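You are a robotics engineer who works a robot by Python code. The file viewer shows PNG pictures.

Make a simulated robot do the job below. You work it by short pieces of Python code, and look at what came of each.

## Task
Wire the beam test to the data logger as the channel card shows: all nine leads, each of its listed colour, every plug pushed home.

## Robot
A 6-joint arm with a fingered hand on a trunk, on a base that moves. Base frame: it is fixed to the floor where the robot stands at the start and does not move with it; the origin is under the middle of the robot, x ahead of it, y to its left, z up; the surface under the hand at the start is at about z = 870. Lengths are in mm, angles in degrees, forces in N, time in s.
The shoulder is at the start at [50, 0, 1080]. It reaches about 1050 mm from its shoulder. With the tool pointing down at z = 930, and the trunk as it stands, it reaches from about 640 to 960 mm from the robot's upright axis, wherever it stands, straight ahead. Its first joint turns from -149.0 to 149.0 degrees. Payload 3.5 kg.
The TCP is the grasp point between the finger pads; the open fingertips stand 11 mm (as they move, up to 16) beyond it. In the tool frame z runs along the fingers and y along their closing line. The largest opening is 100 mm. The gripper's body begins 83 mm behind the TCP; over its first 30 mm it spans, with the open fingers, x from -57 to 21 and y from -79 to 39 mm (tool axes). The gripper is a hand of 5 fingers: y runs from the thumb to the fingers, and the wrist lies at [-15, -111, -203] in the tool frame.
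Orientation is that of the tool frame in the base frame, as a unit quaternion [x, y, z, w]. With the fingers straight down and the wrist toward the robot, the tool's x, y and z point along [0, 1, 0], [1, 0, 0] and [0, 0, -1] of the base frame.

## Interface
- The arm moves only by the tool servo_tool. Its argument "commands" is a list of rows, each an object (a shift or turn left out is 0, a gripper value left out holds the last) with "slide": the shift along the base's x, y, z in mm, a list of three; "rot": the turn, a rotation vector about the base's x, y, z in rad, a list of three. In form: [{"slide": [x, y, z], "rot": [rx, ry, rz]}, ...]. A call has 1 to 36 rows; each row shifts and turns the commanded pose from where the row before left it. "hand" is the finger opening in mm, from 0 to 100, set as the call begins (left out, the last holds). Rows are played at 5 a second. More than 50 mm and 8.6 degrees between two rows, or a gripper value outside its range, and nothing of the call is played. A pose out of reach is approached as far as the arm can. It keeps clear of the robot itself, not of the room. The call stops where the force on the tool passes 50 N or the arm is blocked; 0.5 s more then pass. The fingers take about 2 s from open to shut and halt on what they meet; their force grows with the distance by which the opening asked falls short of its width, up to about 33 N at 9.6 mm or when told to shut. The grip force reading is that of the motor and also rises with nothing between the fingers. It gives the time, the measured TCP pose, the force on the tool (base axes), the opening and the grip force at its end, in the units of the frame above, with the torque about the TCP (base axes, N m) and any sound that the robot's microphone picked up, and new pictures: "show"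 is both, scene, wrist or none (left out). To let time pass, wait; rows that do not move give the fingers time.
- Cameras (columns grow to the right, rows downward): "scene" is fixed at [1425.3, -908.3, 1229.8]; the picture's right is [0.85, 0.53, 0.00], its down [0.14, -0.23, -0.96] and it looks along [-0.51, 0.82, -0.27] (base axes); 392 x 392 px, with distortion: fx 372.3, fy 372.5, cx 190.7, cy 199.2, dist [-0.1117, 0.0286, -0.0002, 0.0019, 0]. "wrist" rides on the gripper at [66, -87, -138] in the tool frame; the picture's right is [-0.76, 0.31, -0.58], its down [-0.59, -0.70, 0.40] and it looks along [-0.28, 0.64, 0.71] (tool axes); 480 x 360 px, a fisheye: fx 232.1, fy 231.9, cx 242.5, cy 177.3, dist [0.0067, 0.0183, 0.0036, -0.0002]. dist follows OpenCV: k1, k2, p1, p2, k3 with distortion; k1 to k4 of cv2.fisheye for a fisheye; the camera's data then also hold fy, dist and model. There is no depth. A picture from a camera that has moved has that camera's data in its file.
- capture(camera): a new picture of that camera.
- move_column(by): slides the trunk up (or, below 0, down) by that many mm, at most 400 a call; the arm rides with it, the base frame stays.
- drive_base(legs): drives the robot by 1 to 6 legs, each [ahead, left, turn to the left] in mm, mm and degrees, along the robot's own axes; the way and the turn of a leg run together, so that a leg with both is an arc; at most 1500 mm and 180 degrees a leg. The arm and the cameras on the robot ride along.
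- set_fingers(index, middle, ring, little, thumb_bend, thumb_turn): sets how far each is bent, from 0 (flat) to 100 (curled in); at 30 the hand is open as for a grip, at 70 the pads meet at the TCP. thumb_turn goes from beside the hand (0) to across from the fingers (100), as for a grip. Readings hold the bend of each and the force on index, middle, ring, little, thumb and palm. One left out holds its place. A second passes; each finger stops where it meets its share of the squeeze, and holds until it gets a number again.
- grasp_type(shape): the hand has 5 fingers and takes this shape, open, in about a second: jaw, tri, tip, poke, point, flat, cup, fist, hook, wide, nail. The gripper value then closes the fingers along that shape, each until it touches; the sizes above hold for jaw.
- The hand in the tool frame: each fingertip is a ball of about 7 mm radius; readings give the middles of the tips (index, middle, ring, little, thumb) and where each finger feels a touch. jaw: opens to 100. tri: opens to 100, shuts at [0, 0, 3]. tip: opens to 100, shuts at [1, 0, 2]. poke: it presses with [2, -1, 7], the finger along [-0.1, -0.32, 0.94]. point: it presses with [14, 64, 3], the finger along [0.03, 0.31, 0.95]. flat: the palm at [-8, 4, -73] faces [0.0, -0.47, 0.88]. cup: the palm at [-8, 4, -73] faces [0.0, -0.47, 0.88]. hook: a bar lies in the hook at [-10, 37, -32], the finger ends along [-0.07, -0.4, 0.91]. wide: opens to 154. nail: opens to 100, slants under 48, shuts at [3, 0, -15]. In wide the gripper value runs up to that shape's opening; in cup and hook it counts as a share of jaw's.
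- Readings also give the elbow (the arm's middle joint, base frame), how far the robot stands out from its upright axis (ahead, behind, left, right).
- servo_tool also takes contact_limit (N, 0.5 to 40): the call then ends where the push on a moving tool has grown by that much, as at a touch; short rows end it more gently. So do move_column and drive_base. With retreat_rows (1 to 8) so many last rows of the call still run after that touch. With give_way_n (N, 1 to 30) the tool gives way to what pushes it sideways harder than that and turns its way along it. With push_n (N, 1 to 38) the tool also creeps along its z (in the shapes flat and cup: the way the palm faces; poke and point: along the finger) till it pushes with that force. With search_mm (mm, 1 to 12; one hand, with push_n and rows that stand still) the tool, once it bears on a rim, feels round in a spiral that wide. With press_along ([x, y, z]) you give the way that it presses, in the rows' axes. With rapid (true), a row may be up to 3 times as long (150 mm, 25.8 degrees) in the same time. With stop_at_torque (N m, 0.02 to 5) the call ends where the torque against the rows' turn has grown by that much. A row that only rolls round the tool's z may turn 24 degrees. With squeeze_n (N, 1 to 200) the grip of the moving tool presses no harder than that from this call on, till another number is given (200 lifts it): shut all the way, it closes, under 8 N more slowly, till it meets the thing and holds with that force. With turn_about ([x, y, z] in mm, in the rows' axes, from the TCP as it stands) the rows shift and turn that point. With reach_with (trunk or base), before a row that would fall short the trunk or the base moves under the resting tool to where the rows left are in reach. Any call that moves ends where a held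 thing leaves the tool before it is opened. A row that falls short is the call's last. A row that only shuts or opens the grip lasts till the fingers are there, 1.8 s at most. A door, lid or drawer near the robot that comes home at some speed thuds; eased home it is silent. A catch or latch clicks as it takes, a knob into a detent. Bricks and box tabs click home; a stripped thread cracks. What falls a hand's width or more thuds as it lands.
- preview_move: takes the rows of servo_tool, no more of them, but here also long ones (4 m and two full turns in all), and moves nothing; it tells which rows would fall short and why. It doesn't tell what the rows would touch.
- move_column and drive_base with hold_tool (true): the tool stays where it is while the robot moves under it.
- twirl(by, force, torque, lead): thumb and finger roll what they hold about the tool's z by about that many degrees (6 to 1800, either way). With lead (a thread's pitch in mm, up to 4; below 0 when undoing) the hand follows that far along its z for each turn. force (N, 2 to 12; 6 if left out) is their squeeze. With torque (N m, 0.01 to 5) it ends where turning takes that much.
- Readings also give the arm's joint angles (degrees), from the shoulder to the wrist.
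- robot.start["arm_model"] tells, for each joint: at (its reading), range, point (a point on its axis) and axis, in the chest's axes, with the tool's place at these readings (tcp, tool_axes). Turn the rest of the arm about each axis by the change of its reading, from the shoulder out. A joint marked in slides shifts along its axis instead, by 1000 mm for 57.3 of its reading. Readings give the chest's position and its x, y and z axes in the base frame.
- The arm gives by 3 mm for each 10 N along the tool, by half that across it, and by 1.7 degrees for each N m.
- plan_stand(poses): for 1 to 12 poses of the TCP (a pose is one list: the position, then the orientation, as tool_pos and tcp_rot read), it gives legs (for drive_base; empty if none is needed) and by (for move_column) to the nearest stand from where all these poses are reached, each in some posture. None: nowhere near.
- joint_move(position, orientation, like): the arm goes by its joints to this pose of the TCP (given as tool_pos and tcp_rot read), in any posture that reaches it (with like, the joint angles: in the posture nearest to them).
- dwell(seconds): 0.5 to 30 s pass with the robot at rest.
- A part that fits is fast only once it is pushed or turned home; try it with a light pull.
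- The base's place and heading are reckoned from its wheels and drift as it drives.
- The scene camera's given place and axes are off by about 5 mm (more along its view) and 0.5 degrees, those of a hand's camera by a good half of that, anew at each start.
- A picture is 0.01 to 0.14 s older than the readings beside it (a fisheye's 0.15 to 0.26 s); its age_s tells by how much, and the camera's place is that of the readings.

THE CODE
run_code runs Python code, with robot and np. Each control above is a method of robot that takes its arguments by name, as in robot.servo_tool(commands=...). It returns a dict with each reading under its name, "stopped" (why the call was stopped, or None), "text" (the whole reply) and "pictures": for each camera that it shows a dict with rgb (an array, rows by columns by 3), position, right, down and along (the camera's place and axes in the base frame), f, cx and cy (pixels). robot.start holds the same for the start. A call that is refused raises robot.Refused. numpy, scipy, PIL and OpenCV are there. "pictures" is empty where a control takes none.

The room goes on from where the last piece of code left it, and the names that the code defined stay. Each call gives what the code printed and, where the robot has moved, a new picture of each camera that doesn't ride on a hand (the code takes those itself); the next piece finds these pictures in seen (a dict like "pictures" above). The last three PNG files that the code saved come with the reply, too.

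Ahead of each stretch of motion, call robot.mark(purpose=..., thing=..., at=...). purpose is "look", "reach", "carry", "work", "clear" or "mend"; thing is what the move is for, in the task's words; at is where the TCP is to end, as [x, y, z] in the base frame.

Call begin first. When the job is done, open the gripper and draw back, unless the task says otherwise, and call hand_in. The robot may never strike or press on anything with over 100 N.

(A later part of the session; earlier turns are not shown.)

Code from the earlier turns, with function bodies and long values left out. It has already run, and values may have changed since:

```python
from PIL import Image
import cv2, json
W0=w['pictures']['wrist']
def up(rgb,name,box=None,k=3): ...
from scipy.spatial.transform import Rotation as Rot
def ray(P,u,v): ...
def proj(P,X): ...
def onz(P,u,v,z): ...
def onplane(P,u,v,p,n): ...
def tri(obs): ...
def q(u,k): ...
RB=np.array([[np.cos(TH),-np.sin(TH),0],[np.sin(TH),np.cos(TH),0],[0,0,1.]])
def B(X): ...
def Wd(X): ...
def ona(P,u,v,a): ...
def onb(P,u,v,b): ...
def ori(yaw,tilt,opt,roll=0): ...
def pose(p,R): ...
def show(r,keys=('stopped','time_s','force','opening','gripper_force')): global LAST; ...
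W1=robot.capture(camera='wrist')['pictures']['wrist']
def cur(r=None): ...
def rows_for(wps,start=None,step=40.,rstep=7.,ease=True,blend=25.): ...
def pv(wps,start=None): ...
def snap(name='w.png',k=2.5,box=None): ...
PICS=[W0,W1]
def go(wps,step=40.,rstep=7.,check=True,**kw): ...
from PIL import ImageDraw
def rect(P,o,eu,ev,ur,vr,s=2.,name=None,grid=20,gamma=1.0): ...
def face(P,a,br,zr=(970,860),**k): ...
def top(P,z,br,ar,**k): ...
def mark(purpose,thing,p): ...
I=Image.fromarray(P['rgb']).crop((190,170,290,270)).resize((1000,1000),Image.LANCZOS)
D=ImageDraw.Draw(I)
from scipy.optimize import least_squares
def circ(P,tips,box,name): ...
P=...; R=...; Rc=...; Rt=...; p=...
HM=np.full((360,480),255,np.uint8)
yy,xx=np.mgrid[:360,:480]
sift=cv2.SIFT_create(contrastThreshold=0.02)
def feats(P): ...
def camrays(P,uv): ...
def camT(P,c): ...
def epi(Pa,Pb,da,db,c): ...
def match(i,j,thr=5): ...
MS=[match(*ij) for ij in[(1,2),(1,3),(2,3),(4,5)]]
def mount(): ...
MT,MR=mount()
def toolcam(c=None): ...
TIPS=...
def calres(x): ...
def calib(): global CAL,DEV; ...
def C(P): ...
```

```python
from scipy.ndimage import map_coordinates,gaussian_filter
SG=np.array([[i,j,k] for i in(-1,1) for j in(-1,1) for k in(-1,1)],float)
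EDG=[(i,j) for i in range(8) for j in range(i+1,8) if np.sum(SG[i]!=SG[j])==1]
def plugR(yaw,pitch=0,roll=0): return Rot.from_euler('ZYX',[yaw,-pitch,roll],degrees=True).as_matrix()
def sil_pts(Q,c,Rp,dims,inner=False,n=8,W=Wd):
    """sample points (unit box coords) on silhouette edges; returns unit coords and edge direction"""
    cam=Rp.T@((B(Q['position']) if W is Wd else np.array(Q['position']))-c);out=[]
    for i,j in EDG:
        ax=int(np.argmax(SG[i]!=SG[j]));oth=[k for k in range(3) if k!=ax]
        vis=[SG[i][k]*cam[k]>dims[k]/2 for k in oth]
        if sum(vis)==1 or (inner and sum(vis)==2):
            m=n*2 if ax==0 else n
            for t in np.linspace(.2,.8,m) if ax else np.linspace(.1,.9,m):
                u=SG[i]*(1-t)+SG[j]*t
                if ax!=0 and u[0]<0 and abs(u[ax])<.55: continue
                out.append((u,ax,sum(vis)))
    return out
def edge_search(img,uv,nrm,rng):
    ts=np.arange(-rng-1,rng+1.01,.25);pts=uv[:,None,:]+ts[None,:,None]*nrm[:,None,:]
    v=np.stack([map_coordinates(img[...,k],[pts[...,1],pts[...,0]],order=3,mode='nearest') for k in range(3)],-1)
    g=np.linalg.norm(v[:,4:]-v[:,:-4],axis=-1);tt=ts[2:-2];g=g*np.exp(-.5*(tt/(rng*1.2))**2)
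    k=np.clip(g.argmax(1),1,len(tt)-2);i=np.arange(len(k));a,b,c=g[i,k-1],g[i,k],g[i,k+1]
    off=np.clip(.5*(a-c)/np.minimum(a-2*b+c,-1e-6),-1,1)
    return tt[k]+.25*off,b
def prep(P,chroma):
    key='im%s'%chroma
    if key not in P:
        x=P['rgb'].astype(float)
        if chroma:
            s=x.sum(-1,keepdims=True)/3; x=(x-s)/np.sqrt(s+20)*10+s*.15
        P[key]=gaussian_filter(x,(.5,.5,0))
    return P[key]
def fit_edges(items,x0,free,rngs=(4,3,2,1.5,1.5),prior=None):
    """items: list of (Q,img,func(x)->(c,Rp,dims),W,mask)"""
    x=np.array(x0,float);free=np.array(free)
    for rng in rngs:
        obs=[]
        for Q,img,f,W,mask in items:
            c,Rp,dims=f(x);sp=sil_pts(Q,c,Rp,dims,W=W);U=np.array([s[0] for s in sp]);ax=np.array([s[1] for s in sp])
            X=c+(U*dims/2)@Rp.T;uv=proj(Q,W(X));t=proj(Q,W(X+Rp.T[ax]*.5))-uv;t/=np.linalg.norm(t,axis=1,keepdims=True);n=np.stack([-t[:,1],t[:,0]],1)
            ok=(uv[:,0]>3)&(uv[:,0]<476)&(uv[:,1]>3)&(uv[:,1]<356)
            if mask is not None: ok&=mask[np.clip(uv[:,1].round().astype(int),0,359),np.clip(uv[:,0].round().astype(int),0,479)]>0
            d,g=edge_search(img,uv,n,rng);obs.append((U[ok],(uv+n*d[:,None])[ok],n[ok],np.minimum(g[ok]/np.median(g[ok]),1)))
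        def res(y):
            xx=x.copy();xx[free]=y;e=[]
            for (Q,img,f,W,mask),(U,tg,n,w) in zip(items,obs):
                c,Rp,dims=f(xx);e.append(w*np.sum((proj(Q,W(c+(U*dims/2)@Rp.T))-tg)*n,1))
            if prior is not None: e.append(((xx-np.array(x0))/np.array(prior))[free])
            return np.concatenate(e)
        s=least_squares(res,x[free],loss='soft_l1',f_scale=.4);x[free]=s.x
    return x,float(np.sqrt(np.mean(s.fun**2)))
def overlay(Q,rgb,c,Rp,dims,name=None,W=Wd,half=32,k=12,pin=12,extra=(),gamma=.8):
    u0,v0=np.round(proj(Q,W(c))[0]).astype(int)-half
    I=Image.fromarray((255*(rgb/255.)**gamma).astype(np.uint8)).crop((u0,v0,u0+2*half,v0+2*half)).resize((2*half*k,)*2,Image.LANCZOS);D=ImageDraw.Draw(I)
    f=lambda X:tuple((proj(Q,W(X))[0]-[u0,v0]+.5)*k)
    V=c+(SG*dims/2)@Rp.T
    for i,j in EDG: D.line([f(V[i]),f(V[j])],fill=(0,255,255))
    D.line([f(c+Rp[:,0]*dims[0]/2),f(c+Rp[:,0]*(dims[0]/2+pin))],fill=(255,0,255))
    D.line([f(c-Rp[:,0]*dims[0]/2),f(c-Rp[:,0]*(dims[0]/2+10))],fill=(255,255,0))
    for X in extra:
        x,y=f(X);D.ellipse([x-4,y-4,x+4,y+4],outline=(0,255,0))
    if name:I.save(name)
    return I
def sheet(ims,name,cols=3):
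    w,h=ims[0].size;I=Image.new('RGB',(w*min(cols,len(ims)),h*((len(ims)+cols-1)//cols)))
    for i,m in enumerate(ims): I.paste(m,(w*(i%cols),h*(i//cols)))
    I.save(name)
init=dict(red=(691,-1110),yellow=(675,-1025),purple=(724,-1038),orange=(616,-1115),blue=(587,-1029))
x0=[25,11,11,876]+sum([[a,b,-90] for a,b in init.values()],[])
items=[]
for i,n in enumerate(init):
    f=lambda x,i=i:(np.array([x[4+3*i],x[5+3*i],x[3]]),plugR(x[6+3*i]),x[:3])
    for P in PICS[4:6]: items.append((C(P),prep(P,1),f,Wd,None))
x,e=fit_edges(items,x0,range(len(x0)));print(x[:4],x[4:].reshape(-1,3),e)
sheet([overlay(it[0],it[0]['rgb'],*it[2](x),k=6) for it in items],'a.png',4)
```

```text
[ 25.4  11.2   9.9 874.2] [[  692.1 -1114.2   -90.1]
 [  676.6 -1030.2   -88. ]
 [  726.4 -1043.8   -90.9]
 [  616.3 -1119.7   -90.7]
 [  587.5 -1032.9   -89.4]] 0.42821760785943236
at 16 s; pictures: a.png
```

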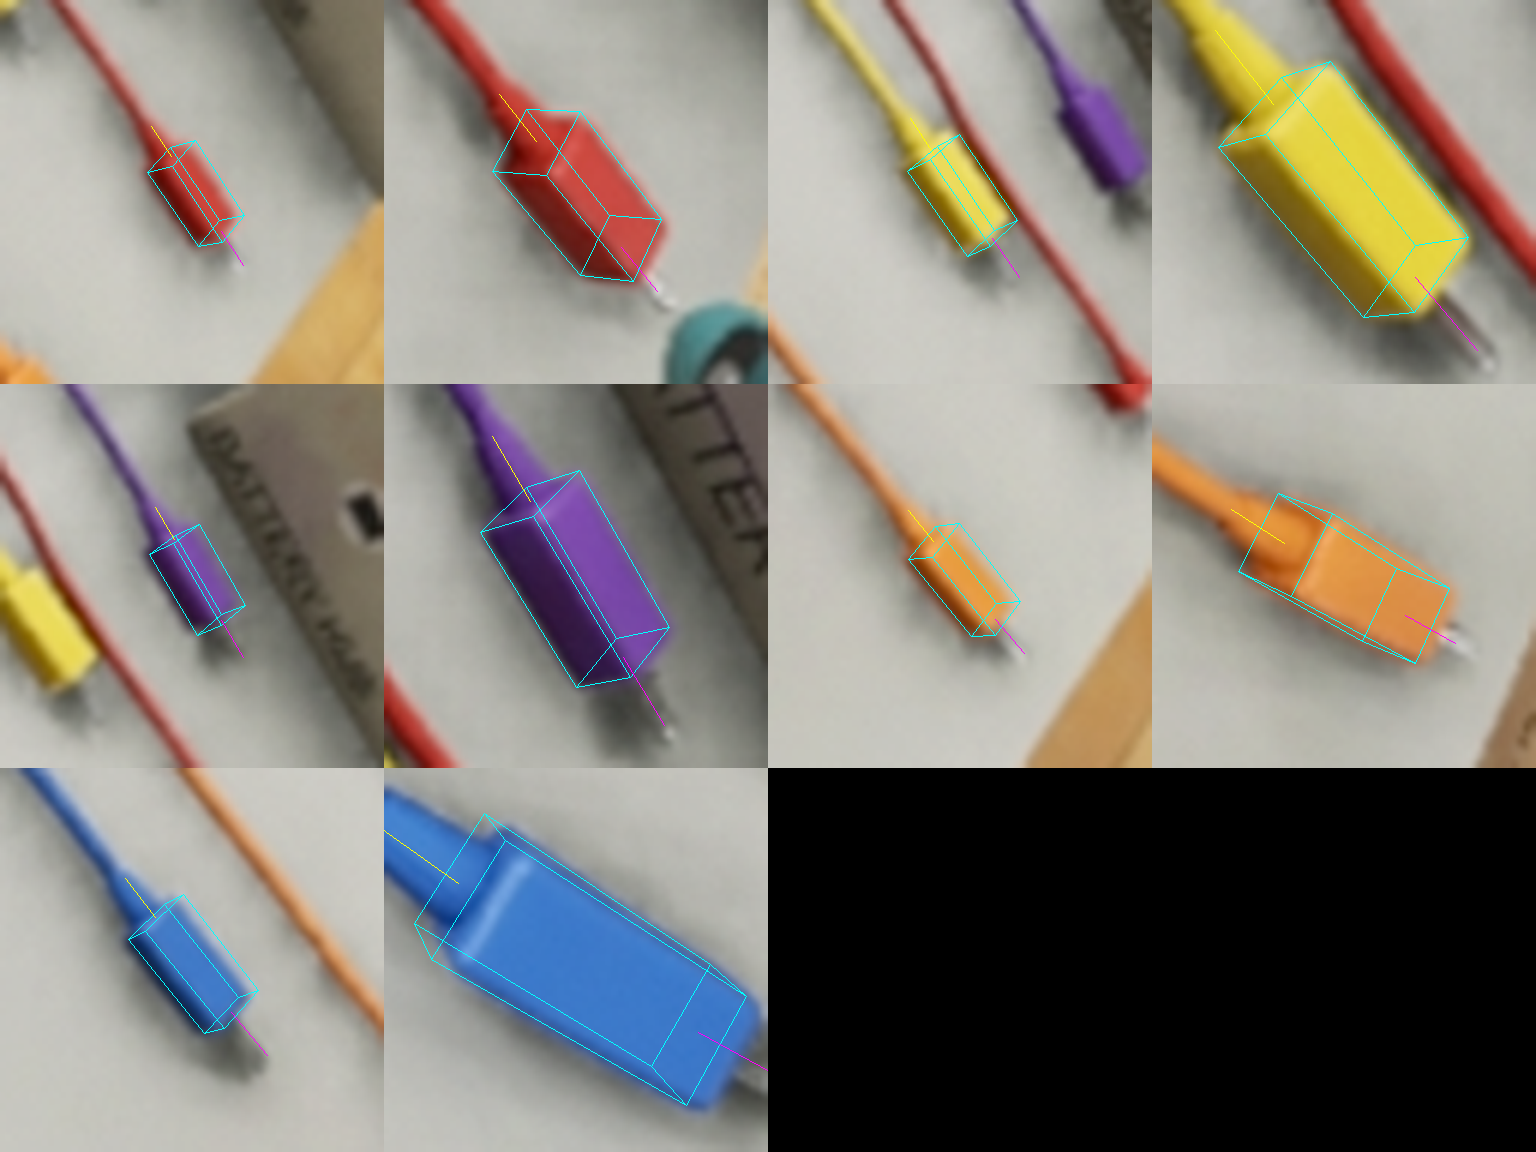

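```python
def rel(d): return dict(slide=list(map(float,Wd(d))))
p,R=cur()
tg=np.array([692.3,-1110.7,885])
rows=rows_for([(tg,ori(-90,30,'B'))],step=14)+[rel([0,0,-1])]*9
r=robot.servo_tool(commands=rows,contact_limit=2.5);show(r);print(r['text'])
```

```text
tcp(bench) [  692.3 -1110.3   883. ] {'stopped': "stopped in row 10: the force on the tool changed by as much as was asked; the commanded pose now lies on the row's line, as far along as the tool got", 'time_s': 19.4, 'force': [0.1, -0.5, 0.8], 'opening': 27.5, 'gripper_force': 0.1}
time_s: 19.4
tool_pos: [1263.5, -339.9, 883.0]
tcp_rot: [0.386, 0.885, -0.104, 0.237]
force: [0.1, -0.5, 0.8]
moment: [-0.04, 0.02, -0.02]
opening: 27.5
gripper_force: 0.1
shape: tip
bend: [55.0, 91.0, 94.0, 96.0, 58.0, 100.0]
finger forces: [0.1, 0.1, 0.0, 0.0, 0.5, 0.0]
fingertips: [[-0.8, 23.1, 4.3], [-8.9, -12.3, -32.0], [-23.0, -17.2, -40.9], [-33.4, -16.0, -47.3], [-0.3, -24.0, 3.4]]
touch: [-, -, -, -, [3.9, -26.8, 12.9]]
joint angles: [-11.1, 78.4, 0.0, 14.0, -2.1, -32.3, -41.1]
elbow: [1027.3, -369.3, 1086.9]
joints allow a turn about the tool's z of: [110.0, -60.0]
trunk travel left (down, up): [-707.0, 3.0]
robot x, y, heading: [375.8, -483.0, -0.2]
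stands out: [925.0, 348.0, 310.0, 310.0]
chest position: [375.1, -483.2, 1211.6]
chest axes: [[1.0, -0.0054, 0.0004], [0.0054, 1.0, -0.001], [-0.0004, 0.001, 1.0]]
stopped in row 10: the force on the tool changed by as much as was asked; the commanded pose now lies on the row's line, as far along as the tool got
at 19 s; pictures: scene
```

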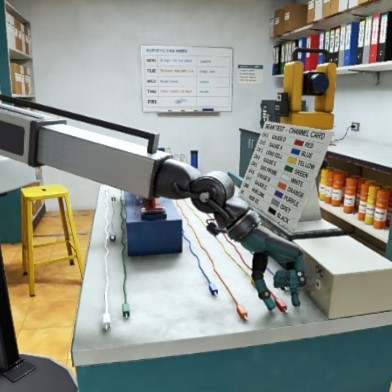

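```python
r=robot.servo_tool(commands=[rel([0,0,0])]*4,hand=0,squeeze_n=20,push_n=2,press_along=[0,0,-1]);show(r);print(r['text'])
P=snap()
S=robot.capture(camera='scene')['pictures']['scene']
rect(S,[0,-1114,0],[1,0,0],[0,0,1],(620,760),(990,860),s=7,name='b.png',gamma=.7,grid=10)
up(P['rgb'],'a.png',(190,170,290,270),10)
```

```text
tcp(bench) [  693.  -1111.    881.7] {'stopped': None, 'time_s': 22.5, 'force': [0.7, -0.7, 2.3], 'opening': 12.2, 'gripper_force': 14.7}
time_s: 22.5
tool_pos: [1264.5, -339.9, 881.7]
tcp_rot: [0.382, 0.887, -0.102, 0.24]
force: [0.7, -0.7, 2.3]
mean force: [-0.16, -0.13, 1.64]
moment: [-0.01, 0.01, -0.02]
opening: 12.2
gripper_force: 14.7
shape: tip
bend: [67.0, 100.0, 100.0, 100.0, 67.0, 100.0]
finger forces: [9.0, 0.0, 0.1, 0.1, 10.4, 0.0]
fingertips: [[0.1, 12.0, 3.1], [-8.4, -15.9, -48.1], [-22.9, -20.1, -54.9], [-33.0, -16.7, -61.6], [0.1, -10.5, 2.4]]
touch: [[1.3, 8.6, 3.8], -, -, -, [1.0, -5.4, 3.0]]
joint angles: [-11.0, 78.3, 0.0, 14.0, -1.3, -31.9, -42.2]
elbow: [1030.1, -368.7, 1084.7]
joints allow a turn about the tool's z of: [110.0, -60.0]
trunk travel left (down, up): [-707.0, 3.0]
robot x, y, heading: [375.8, -483.0, -0.2]
stands out: [918.0, 348.0, 310.0, 310.0]
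chest position: [375.0, -483.3, 1211.7]
chest axes: [[1.0, -0.0055, 0.0005], [0.0055, 1.0, -0.0009], [-0.0005, 0.0009, 1.0]]
pic 6
at 22 s; pictures: scene, w.png, b.png, a.png
```

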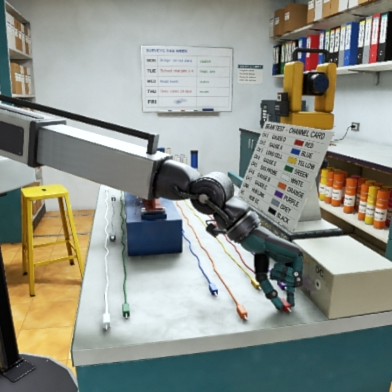

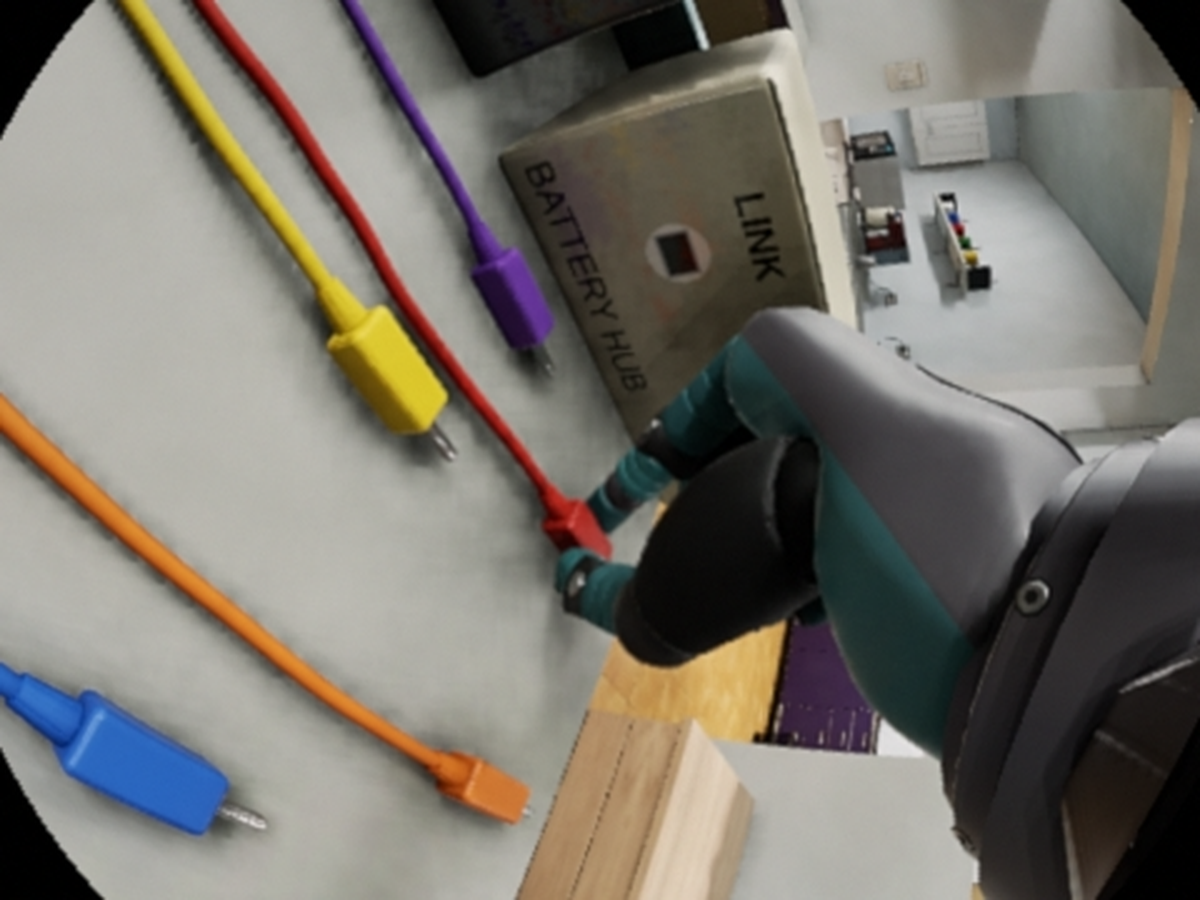

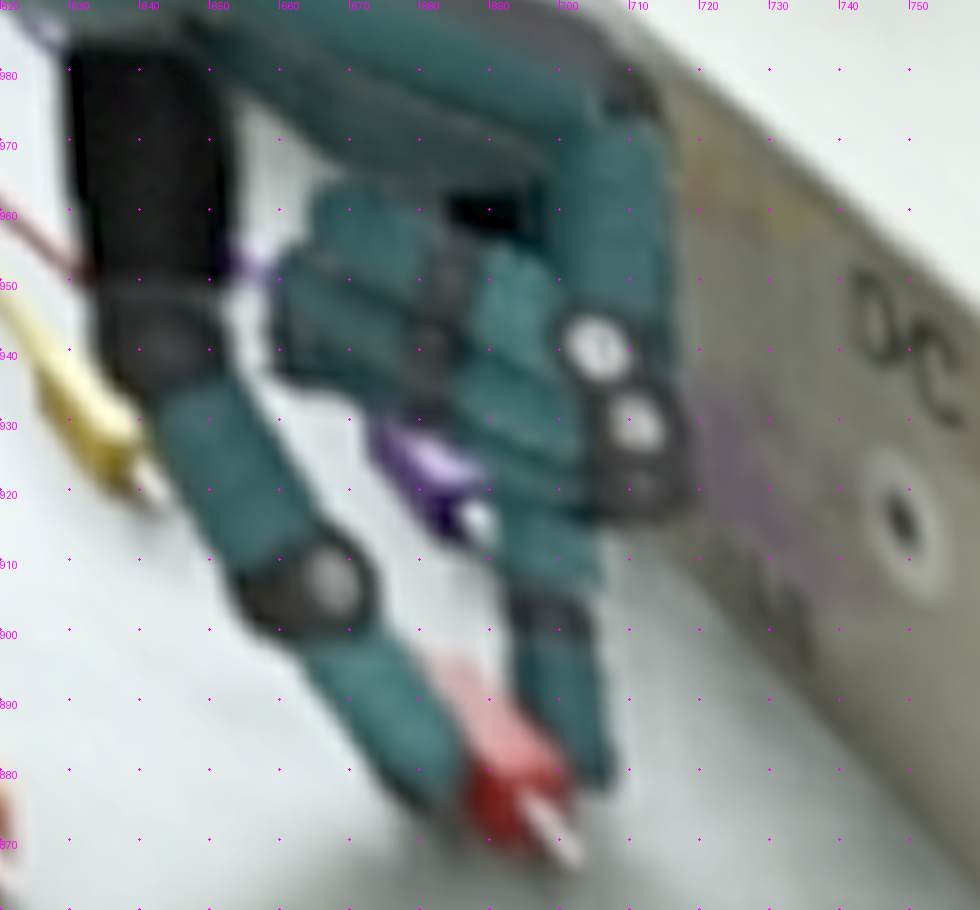

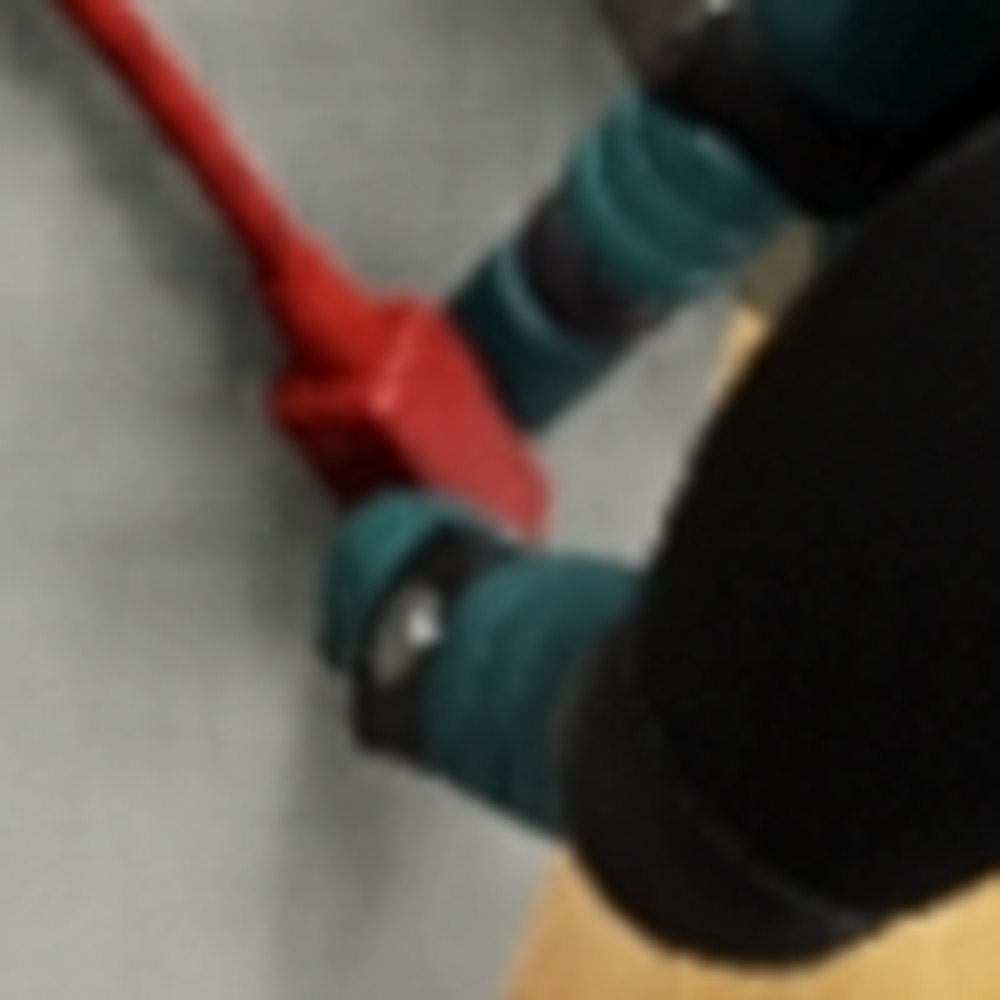

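```python
PK0=P
mark('carry','red lead to logger CH 1',[728,-668,915])
r=go([([692,-1105,915],ori(-90,30,'B')),([690,-1020,965],ori(-75,30,'B')),([690,-830,985],ori(-38,30,'B'))],squeeze_n=200,hand=0)
print(r['text'])
P=snap()
face(C(P),752,(-630,-1010),s=3.5,name='a.png',gamma=.7,grid=10)
up(P['rgb'],'b.png',(190,170,290,270),10)
```

```text
tcp(bench) [ 688.8 -827.3  984.6] {'stopped': None, 'time_s': 25.1, 'force': [-0.6, -0.2, 0.2], 'opening': 6.8, 'gripper_force': 14.5}
time_s: 25.1
tool_pos: [1068.0, -135.3, 984.6]
tcp_rot: [-0.042, 0.965, 0.01, 0.259]
force: [-0.6, -0.2, 0.2]
moment: [0.0, 0.05, 0.02]
opening: 6.8
gripper_force: 14.5
shape: tip
bend: [67.0, 100.0, 100.0, 100.0, 68.0, 100.0]
finger forces: [15.0, 0.0, 0.0, 0.0, 15.0, 0.1]
fingertips: [[3.4, 11.8, 2.5], [-7.6, -16.3, -49.6], [-23.3, -20.3, -57.3], [-31.5, -16.5, -64.1], [0.4, -9.0, 1.6]]
touch: [[2.4, 8.4, 3.4], -, -, -, [1.3, -3.6, 2.2]]
joint angles: [-22.4, 85.9, 0.0, 7.6, 35.1, -52.6, -96.5]
elbow: [898.9, -287.3, 1173.2]
joints allow a turn about the tool's z of: [40.0, -110.0]
trunk travel left (down, up): [-707.0, 3.0]
robot x, y, heading: [375.8, -483.0, -0.2]
stands out: [718.0, 348.0, 392.0, 310.0]
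chest position: [374.9, -482.9, 1211.6]
chest axes: [[1.0, -0.0054, 0.0006], [0.0054, 1.0, -0.0012], [-0.0006, 0.0012, 1.0]]
pic 7
at 25 s; pictures: scene, w.png, a.png, b.png
```

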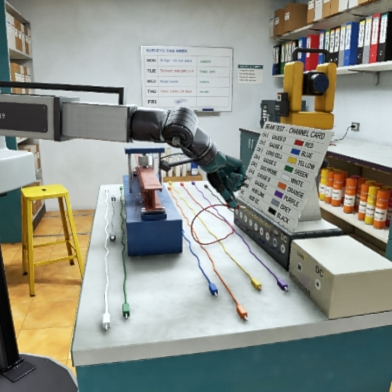

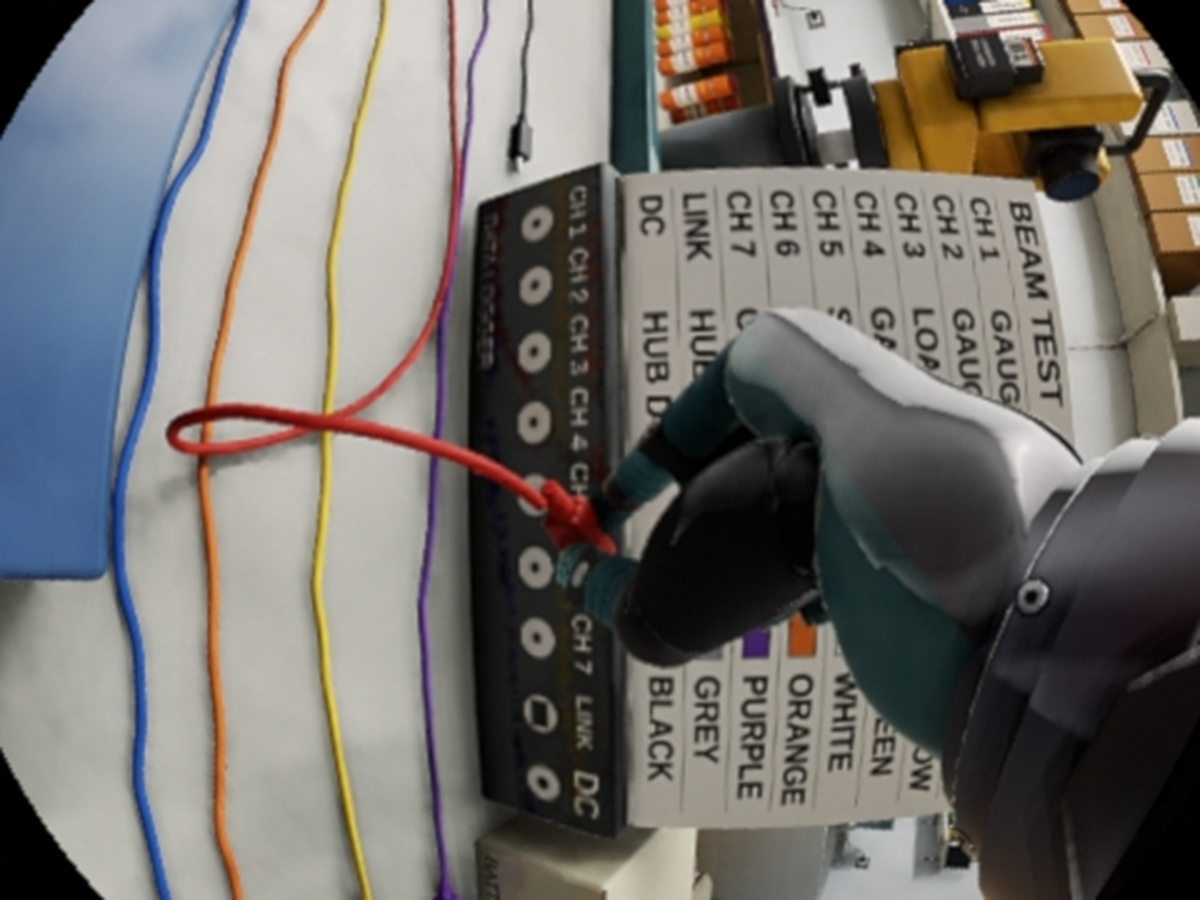

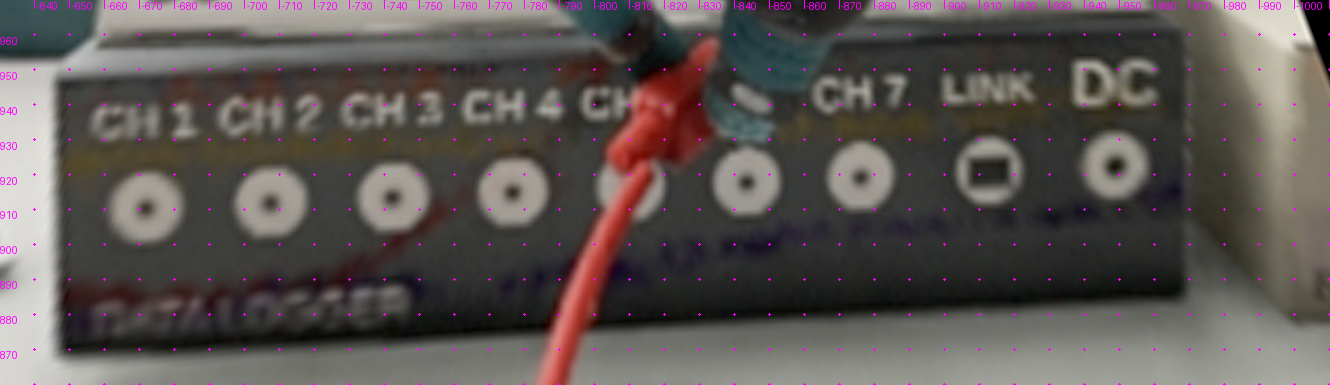

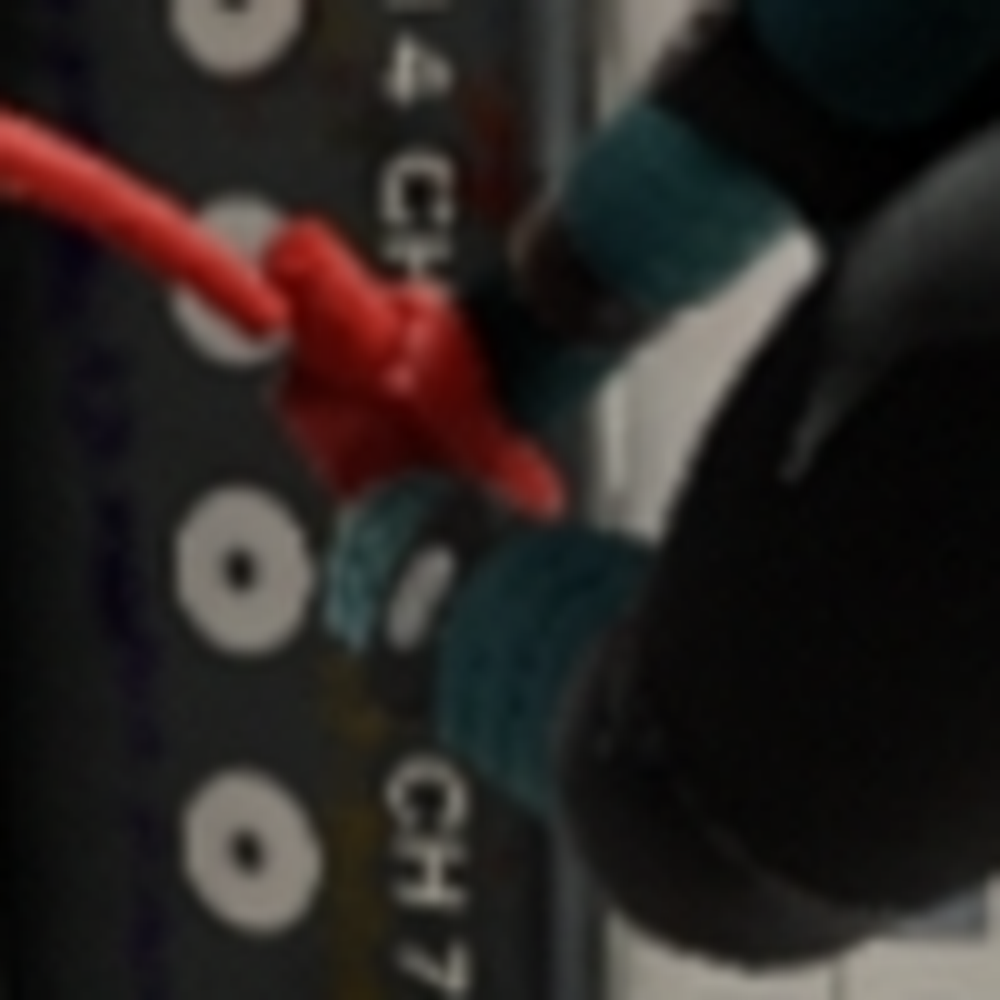

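```python
P2=robot.capture(camera='wrist');print(P2['text'],P2['taken']);P2=P2['pictures']['wrist']
print(P2['position'],P['position'],P2['age_s'],P['age_s'])
up(P2['rgb'],'b.png',(190,170,290,270),10)
S=robot.capture(camera='scene')['pictures']['scene']
up(S['rgb'],'s.png',(170,130,310,270),7)
def blob(P,uv0,r=10,dark=False):
    """centre of the pale ring around a socket"""
    g=P['rgb'].astype(float).min(-1);u0,v0=np.round(uv0).astype(int)
    sub=g[v0-r:v0+r+1,u0-r:u0+r+1];big=cv2.resize(sub,None,fx=8,fy=8,interpolation=cv2.INTER_CUBIC)
    lo,hi=np.percentile(big,10),np.percentile(big,93);m=(big>(lo+hi)/2).astype(np.uint8)
    cs,_=cv2.findContours(m,cv2.RETR_EXTERNAL,cv2.CHAIN_APPROX_NONE)
    cs=[c for c in cs if len(c)>40 and cv2.pointPolygonTest(c,(8*r+4.,8*r+4.),True)>-8]
    c=max(cs,key=cv2.contourArea);(x,y),ax,an=cv2.fitEllipse(c)
    return np.array([(x+.5)/8-.5+u0-r,(y+.5)/8-.5+v0-r]),np.array(ax)/8
g=[(537,223),(535,285),(534,352),(534,422),None,(535,567),(538,638),(541,714),(543,782)]
SOCK7={}
for i,u in enumerate(g):
    if u is None: continue
    uv,ax=blob(P,(u[0]/2.5,u[1]/2.5));SOCK7[i]=uv
    print(i,uv,ax,B(onz(C(P),*uv,910.5)))
```

```text
taken 
[ 950.8 -233.  1071.7] [ 950.6 -232.8 1071.8] 0.228 0.215
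0 [214.4  88.9] [10.8 14.9] [ 752.5 -671.5  910.5]
1 [213.9 113.7] [11.8 15.6] [ 754.6 -706.2  910.5]
2 [213.4 140.4] [12.6 16.1] [ 756.7 -740.7  910.5]
3 [213.2 168.5] [12.9 16.4] [ 758.7 -775.3  910.5]
5 [213.9 226.6] [13.2 16.3] [ 762.9 -844.6  910.5]
6 [214.6 254.7] [12.8 16.2] [ 765.1 -879.3  910.5]
7 [215.7 285. ] [12.2 16.1] [ 767.6 -919.2  910.5]
8 [216.9 312.6] [10.8 15.2] [ 769.9 -959.2  910.5]
at 26 s; pictures: b.png, s.png
```

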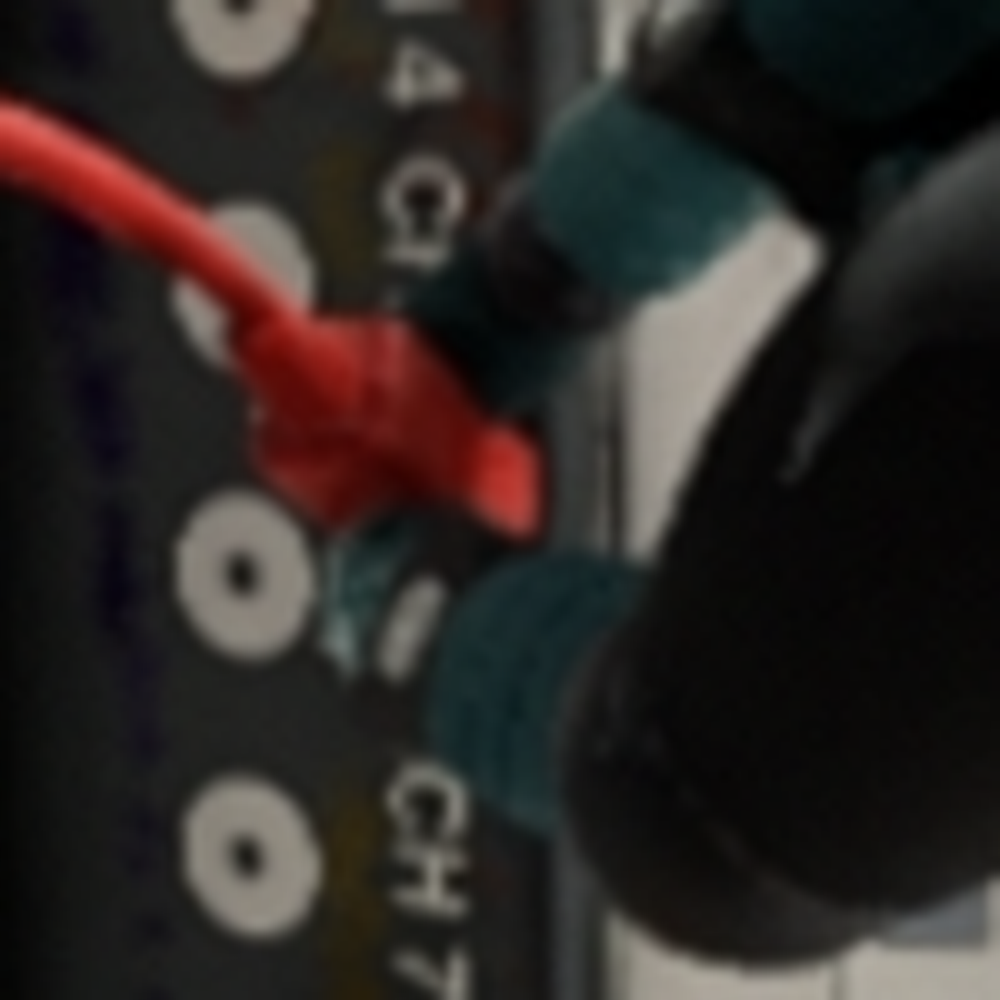

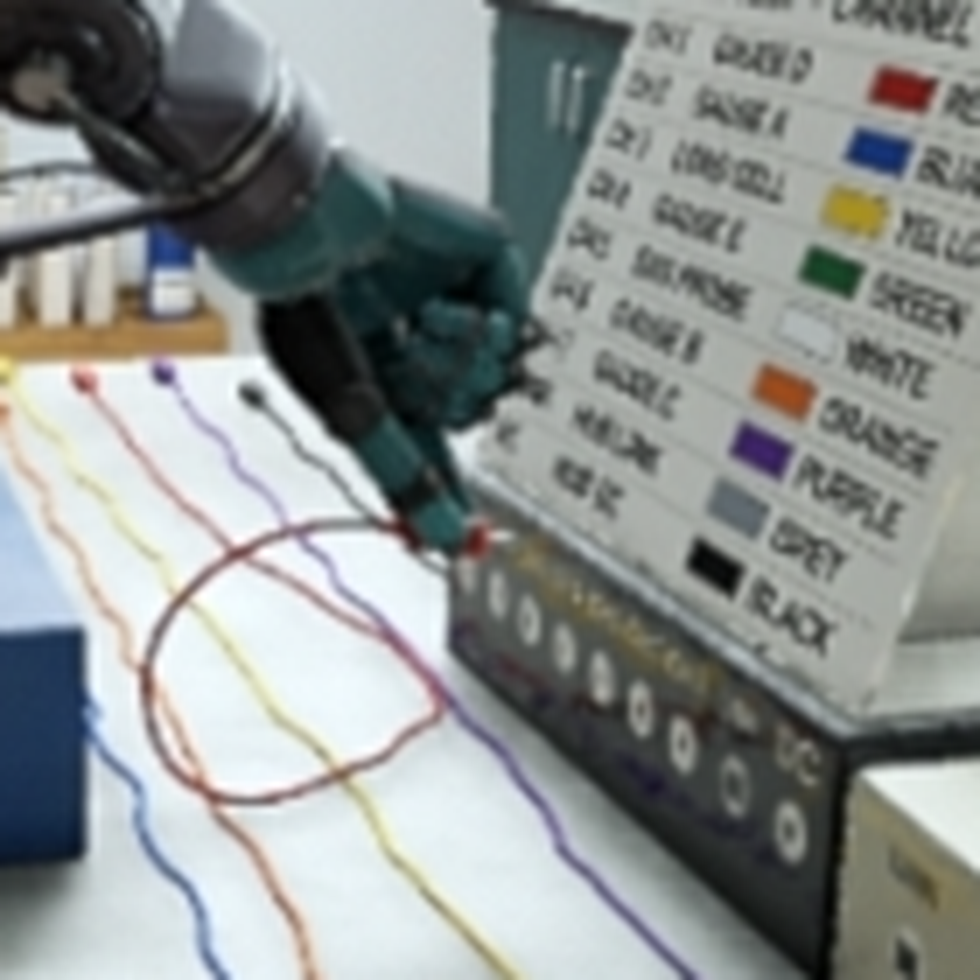

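```python
import time
ims=[]
for i in range(6):
    Pq=robot.capture(camera='wrist')['pictures']['wrist']
    ims.append(Image.fromarray((255*(Pq['rgb']/255.)**.7).astype(np.uint8)).crop((200,180,270,250)).resize((490,490),Image.LANCZOS))
    if i in(2,4):
        r=robot.dwell(seconds=0.5);print(r['time_s'],r['opening'],r['finger forces'],r['fingertips'][0],r['fingertips'][4],r.get('touch'))
sheet(ims,'a.png')
```

```text
26.5 8.1 [13.6, 0.0, 0.0, 0.0, 13.5, 0.0] [3.8, 10.8, 2.5] [3.1, -10.4, 3.3] [[3.8, 6.9, 3.2], None, None, None, [3.3, -4.4, 2.4]]
27.0 8.1 [13.4, 0.0, 0.1, 0.0, 13.5, 0.0] [3.8, 10.8, 2.5] [3.1, -10.4, 3.3] [[3.7, 6.7, 3.1], None, None, None, [2.8, -5.4, 2.0]]
at 27 s; pictures: scene, a.png
```

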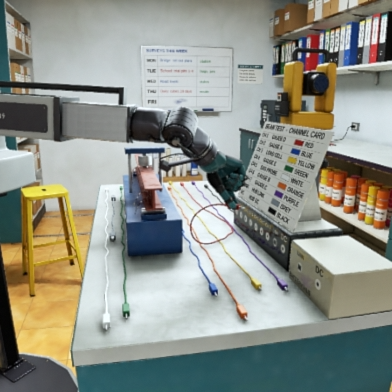

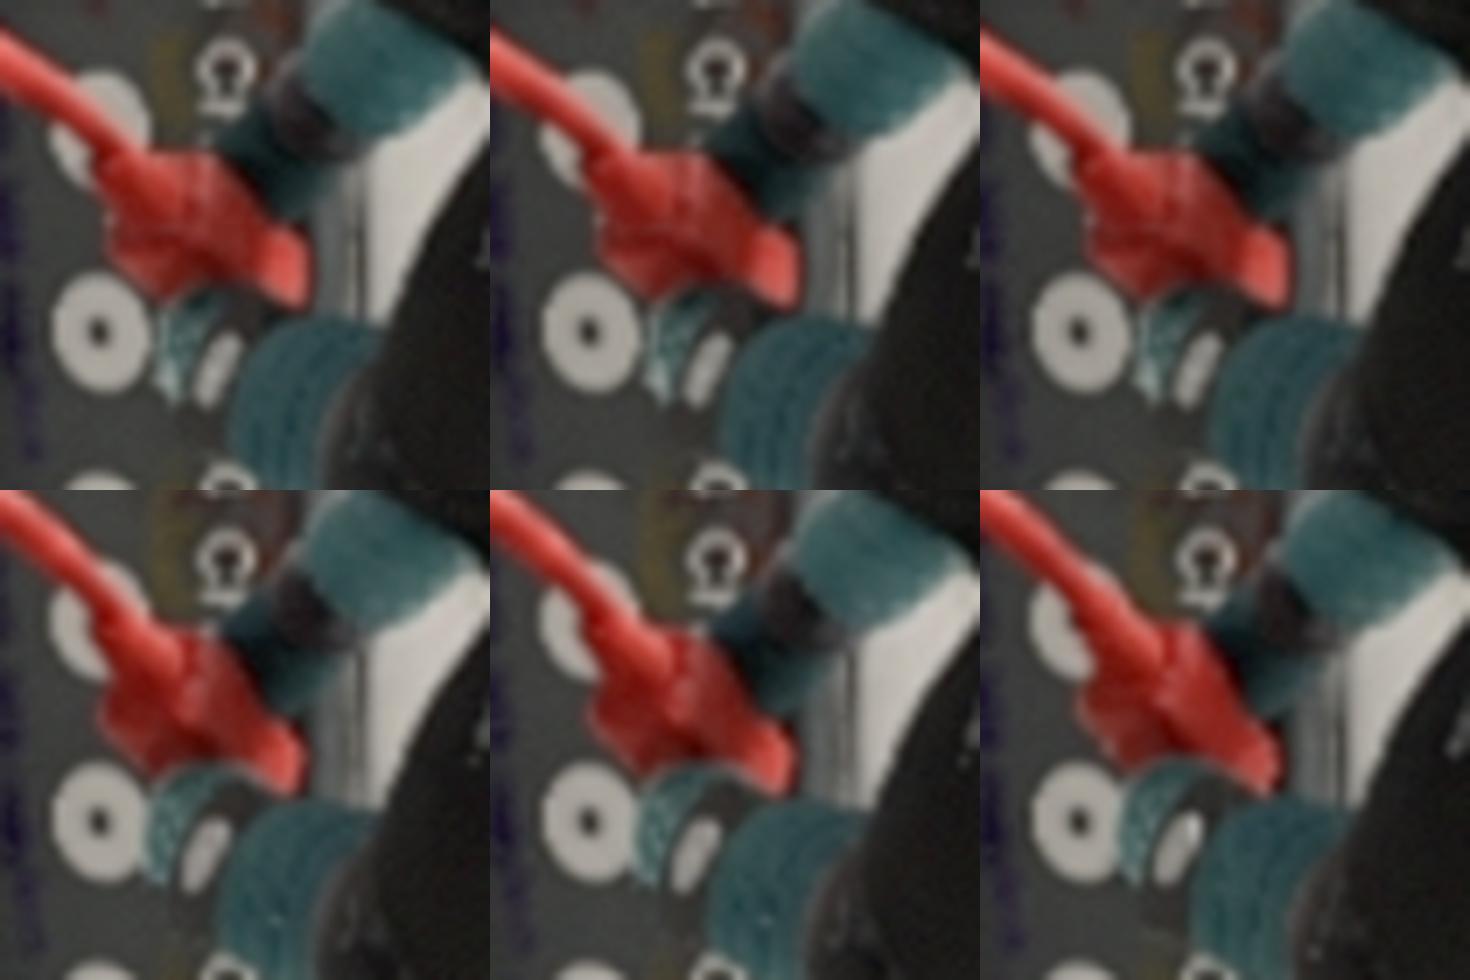

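```python
Q6=C(PICS[6]);Q5=C(PICS[5])
a=top(Q6,876,(-995,-1070),(602,572),s=14,grid=5,gamma=.8)
b=top(Q6,876,(-995,-1070),(692,662),s=14,grid=5,gamma=.8)
sheet([a,b],'a.png',1)
for n,Q,P_,c0 in[('blue',Q6,PICS[6],(587.5,-1033)),('blue',Q5,PICS[5],(587.5,-1033)),('yellow',Q6,PICS[6],(676.6,-1030)),('yellow',Q5,PICS[5],(676.6,-1030)),('purple',Q6,PICS[6],(726.4,-1044)),('purple',Q5,PICS[5],(726.4,-1044)),('orange',Q6,PICS[6],(616,-1120)),('orange',Q5,PICS[5],(616,-1120))]:
    f=lambda x:(np.array([x[0],x[1],869.9+x[4]/2]),plugR(x[2]),np.array([x[3],x[4],x[4]]))
    x,e=fit_edges([(Q,prep(P_,1),f,Wd,None)],[*c0,-90,26,11.5],range(5));print(n,x,round(e,2))
```

```text
blue [  586.8 -1033.1   -90.4    25.3    11. ] 0.11
blue [  587.7 -1034.4   -90.1    25.4    11.1] 0.09
yellow [  675.4 -1029.    -87.4    24.7    12.5] 0.3
yellow [  676.9 -1030.    -88.8    24.4    12.8] 0.15
purple [  724.3 -1043.    -90.5    25.6    10.5] 0.07
purple [  725.9 -1043.9   -90.3    25.8    10.3] 0.06
orange [  614.9 -1118.2   -91.1    24.6    11.1] 0.1
orange [  616.3 -1119.5   -90.9    24.8    11.3] 0.07
at 27 s; pictures: a.png
```

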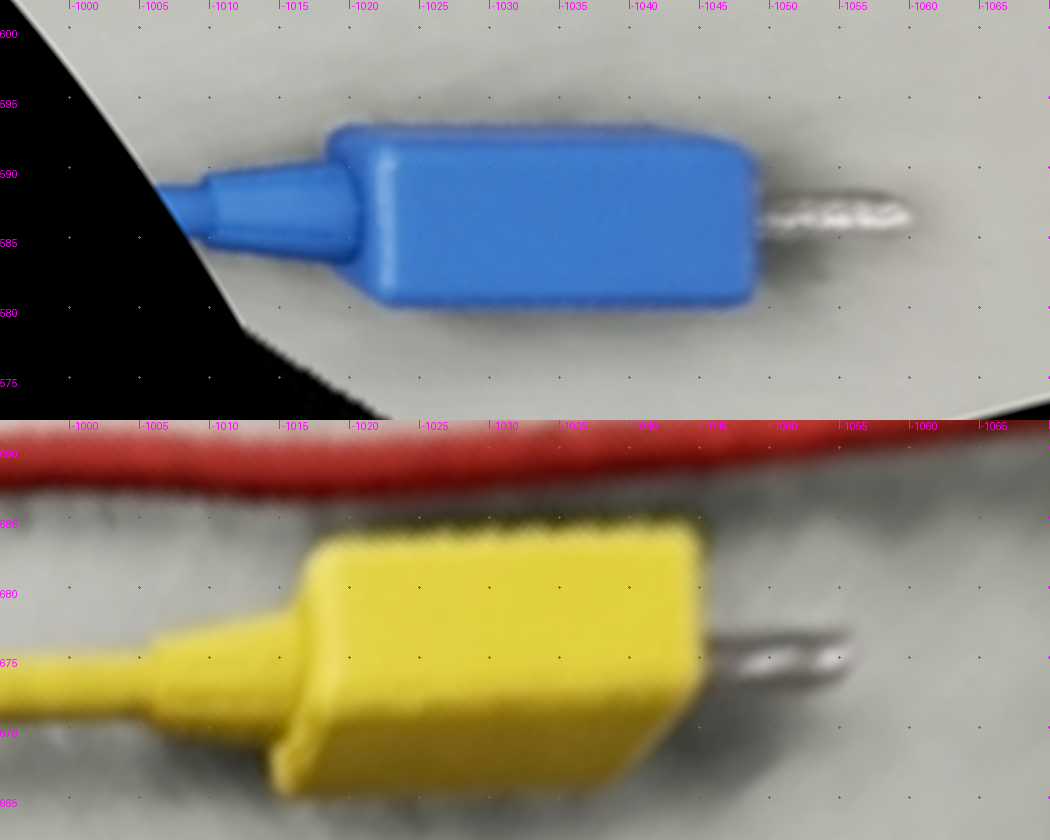

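```python
YL=3.46;dL=np.array([np.cos(np.radians(YL)),np.sin(np.radians(YL)),0])
CH1=np.array([752.5,-671.5,910.5])
tg=CH1-dL*(25+27)+[0,0,5.5]
r=go([([695,-730,955],ori(-10,30,'B')),(tg,ori(YL,30,'B'))],step=30,squeeze_n=20,hand=0)
def st(r): print(r['time_s'],'open',r['opening'],r['finger forces'],r['fingertips'][0],r['fingertips'][4],r.get('touch'),r.get('force'),r.get('sound'))
st(r)
P=snap()
ims=[]
def zoom(Pq,box=(200,180,270,250),k=7,g=.7): return Image.fromarray((255*(Pq['rgb']/255.)**g).astype(np.uint8)).crop(box).resize(((box[2]-box[0])*k,(box[3]-box[1])*k),Image.LANCZOS)
ims=[zoom(P)]
for i in range(2):
    time.sleep(.4);Pq=robot.capture(camera='wrist')['pictures']['wrist'];ims.append(zoom(Pq))
sheet(ims,'a.png')
S=robot.capture(camera='scene')['pictures']['scene']
up(S['rgb'],'s.png',(170,130,310,270),7)
```

```text
tcp(bench) [ 700.7 -676.9  914.6] {'stopped': None, 'time_s': 28.9, 'force': [0.0, 0.0, 0.7], 'opening': 6.8, 'gripper_force': 9.1}
28.9 open 6.8 [8.3, 0.1, 0.0, 0.0, 8.2, 0.0] [1.1, 10.7, 2.8] [0.8, -11.5, 2.5] [[0.4, 7.0, 3.2], None, None, None, [2.0, -5.0, 3.5]] [0.0, 0.0, 0.7] None
pic 8
at 29 s; pictures: scene, w.png, a.png, s.png
```

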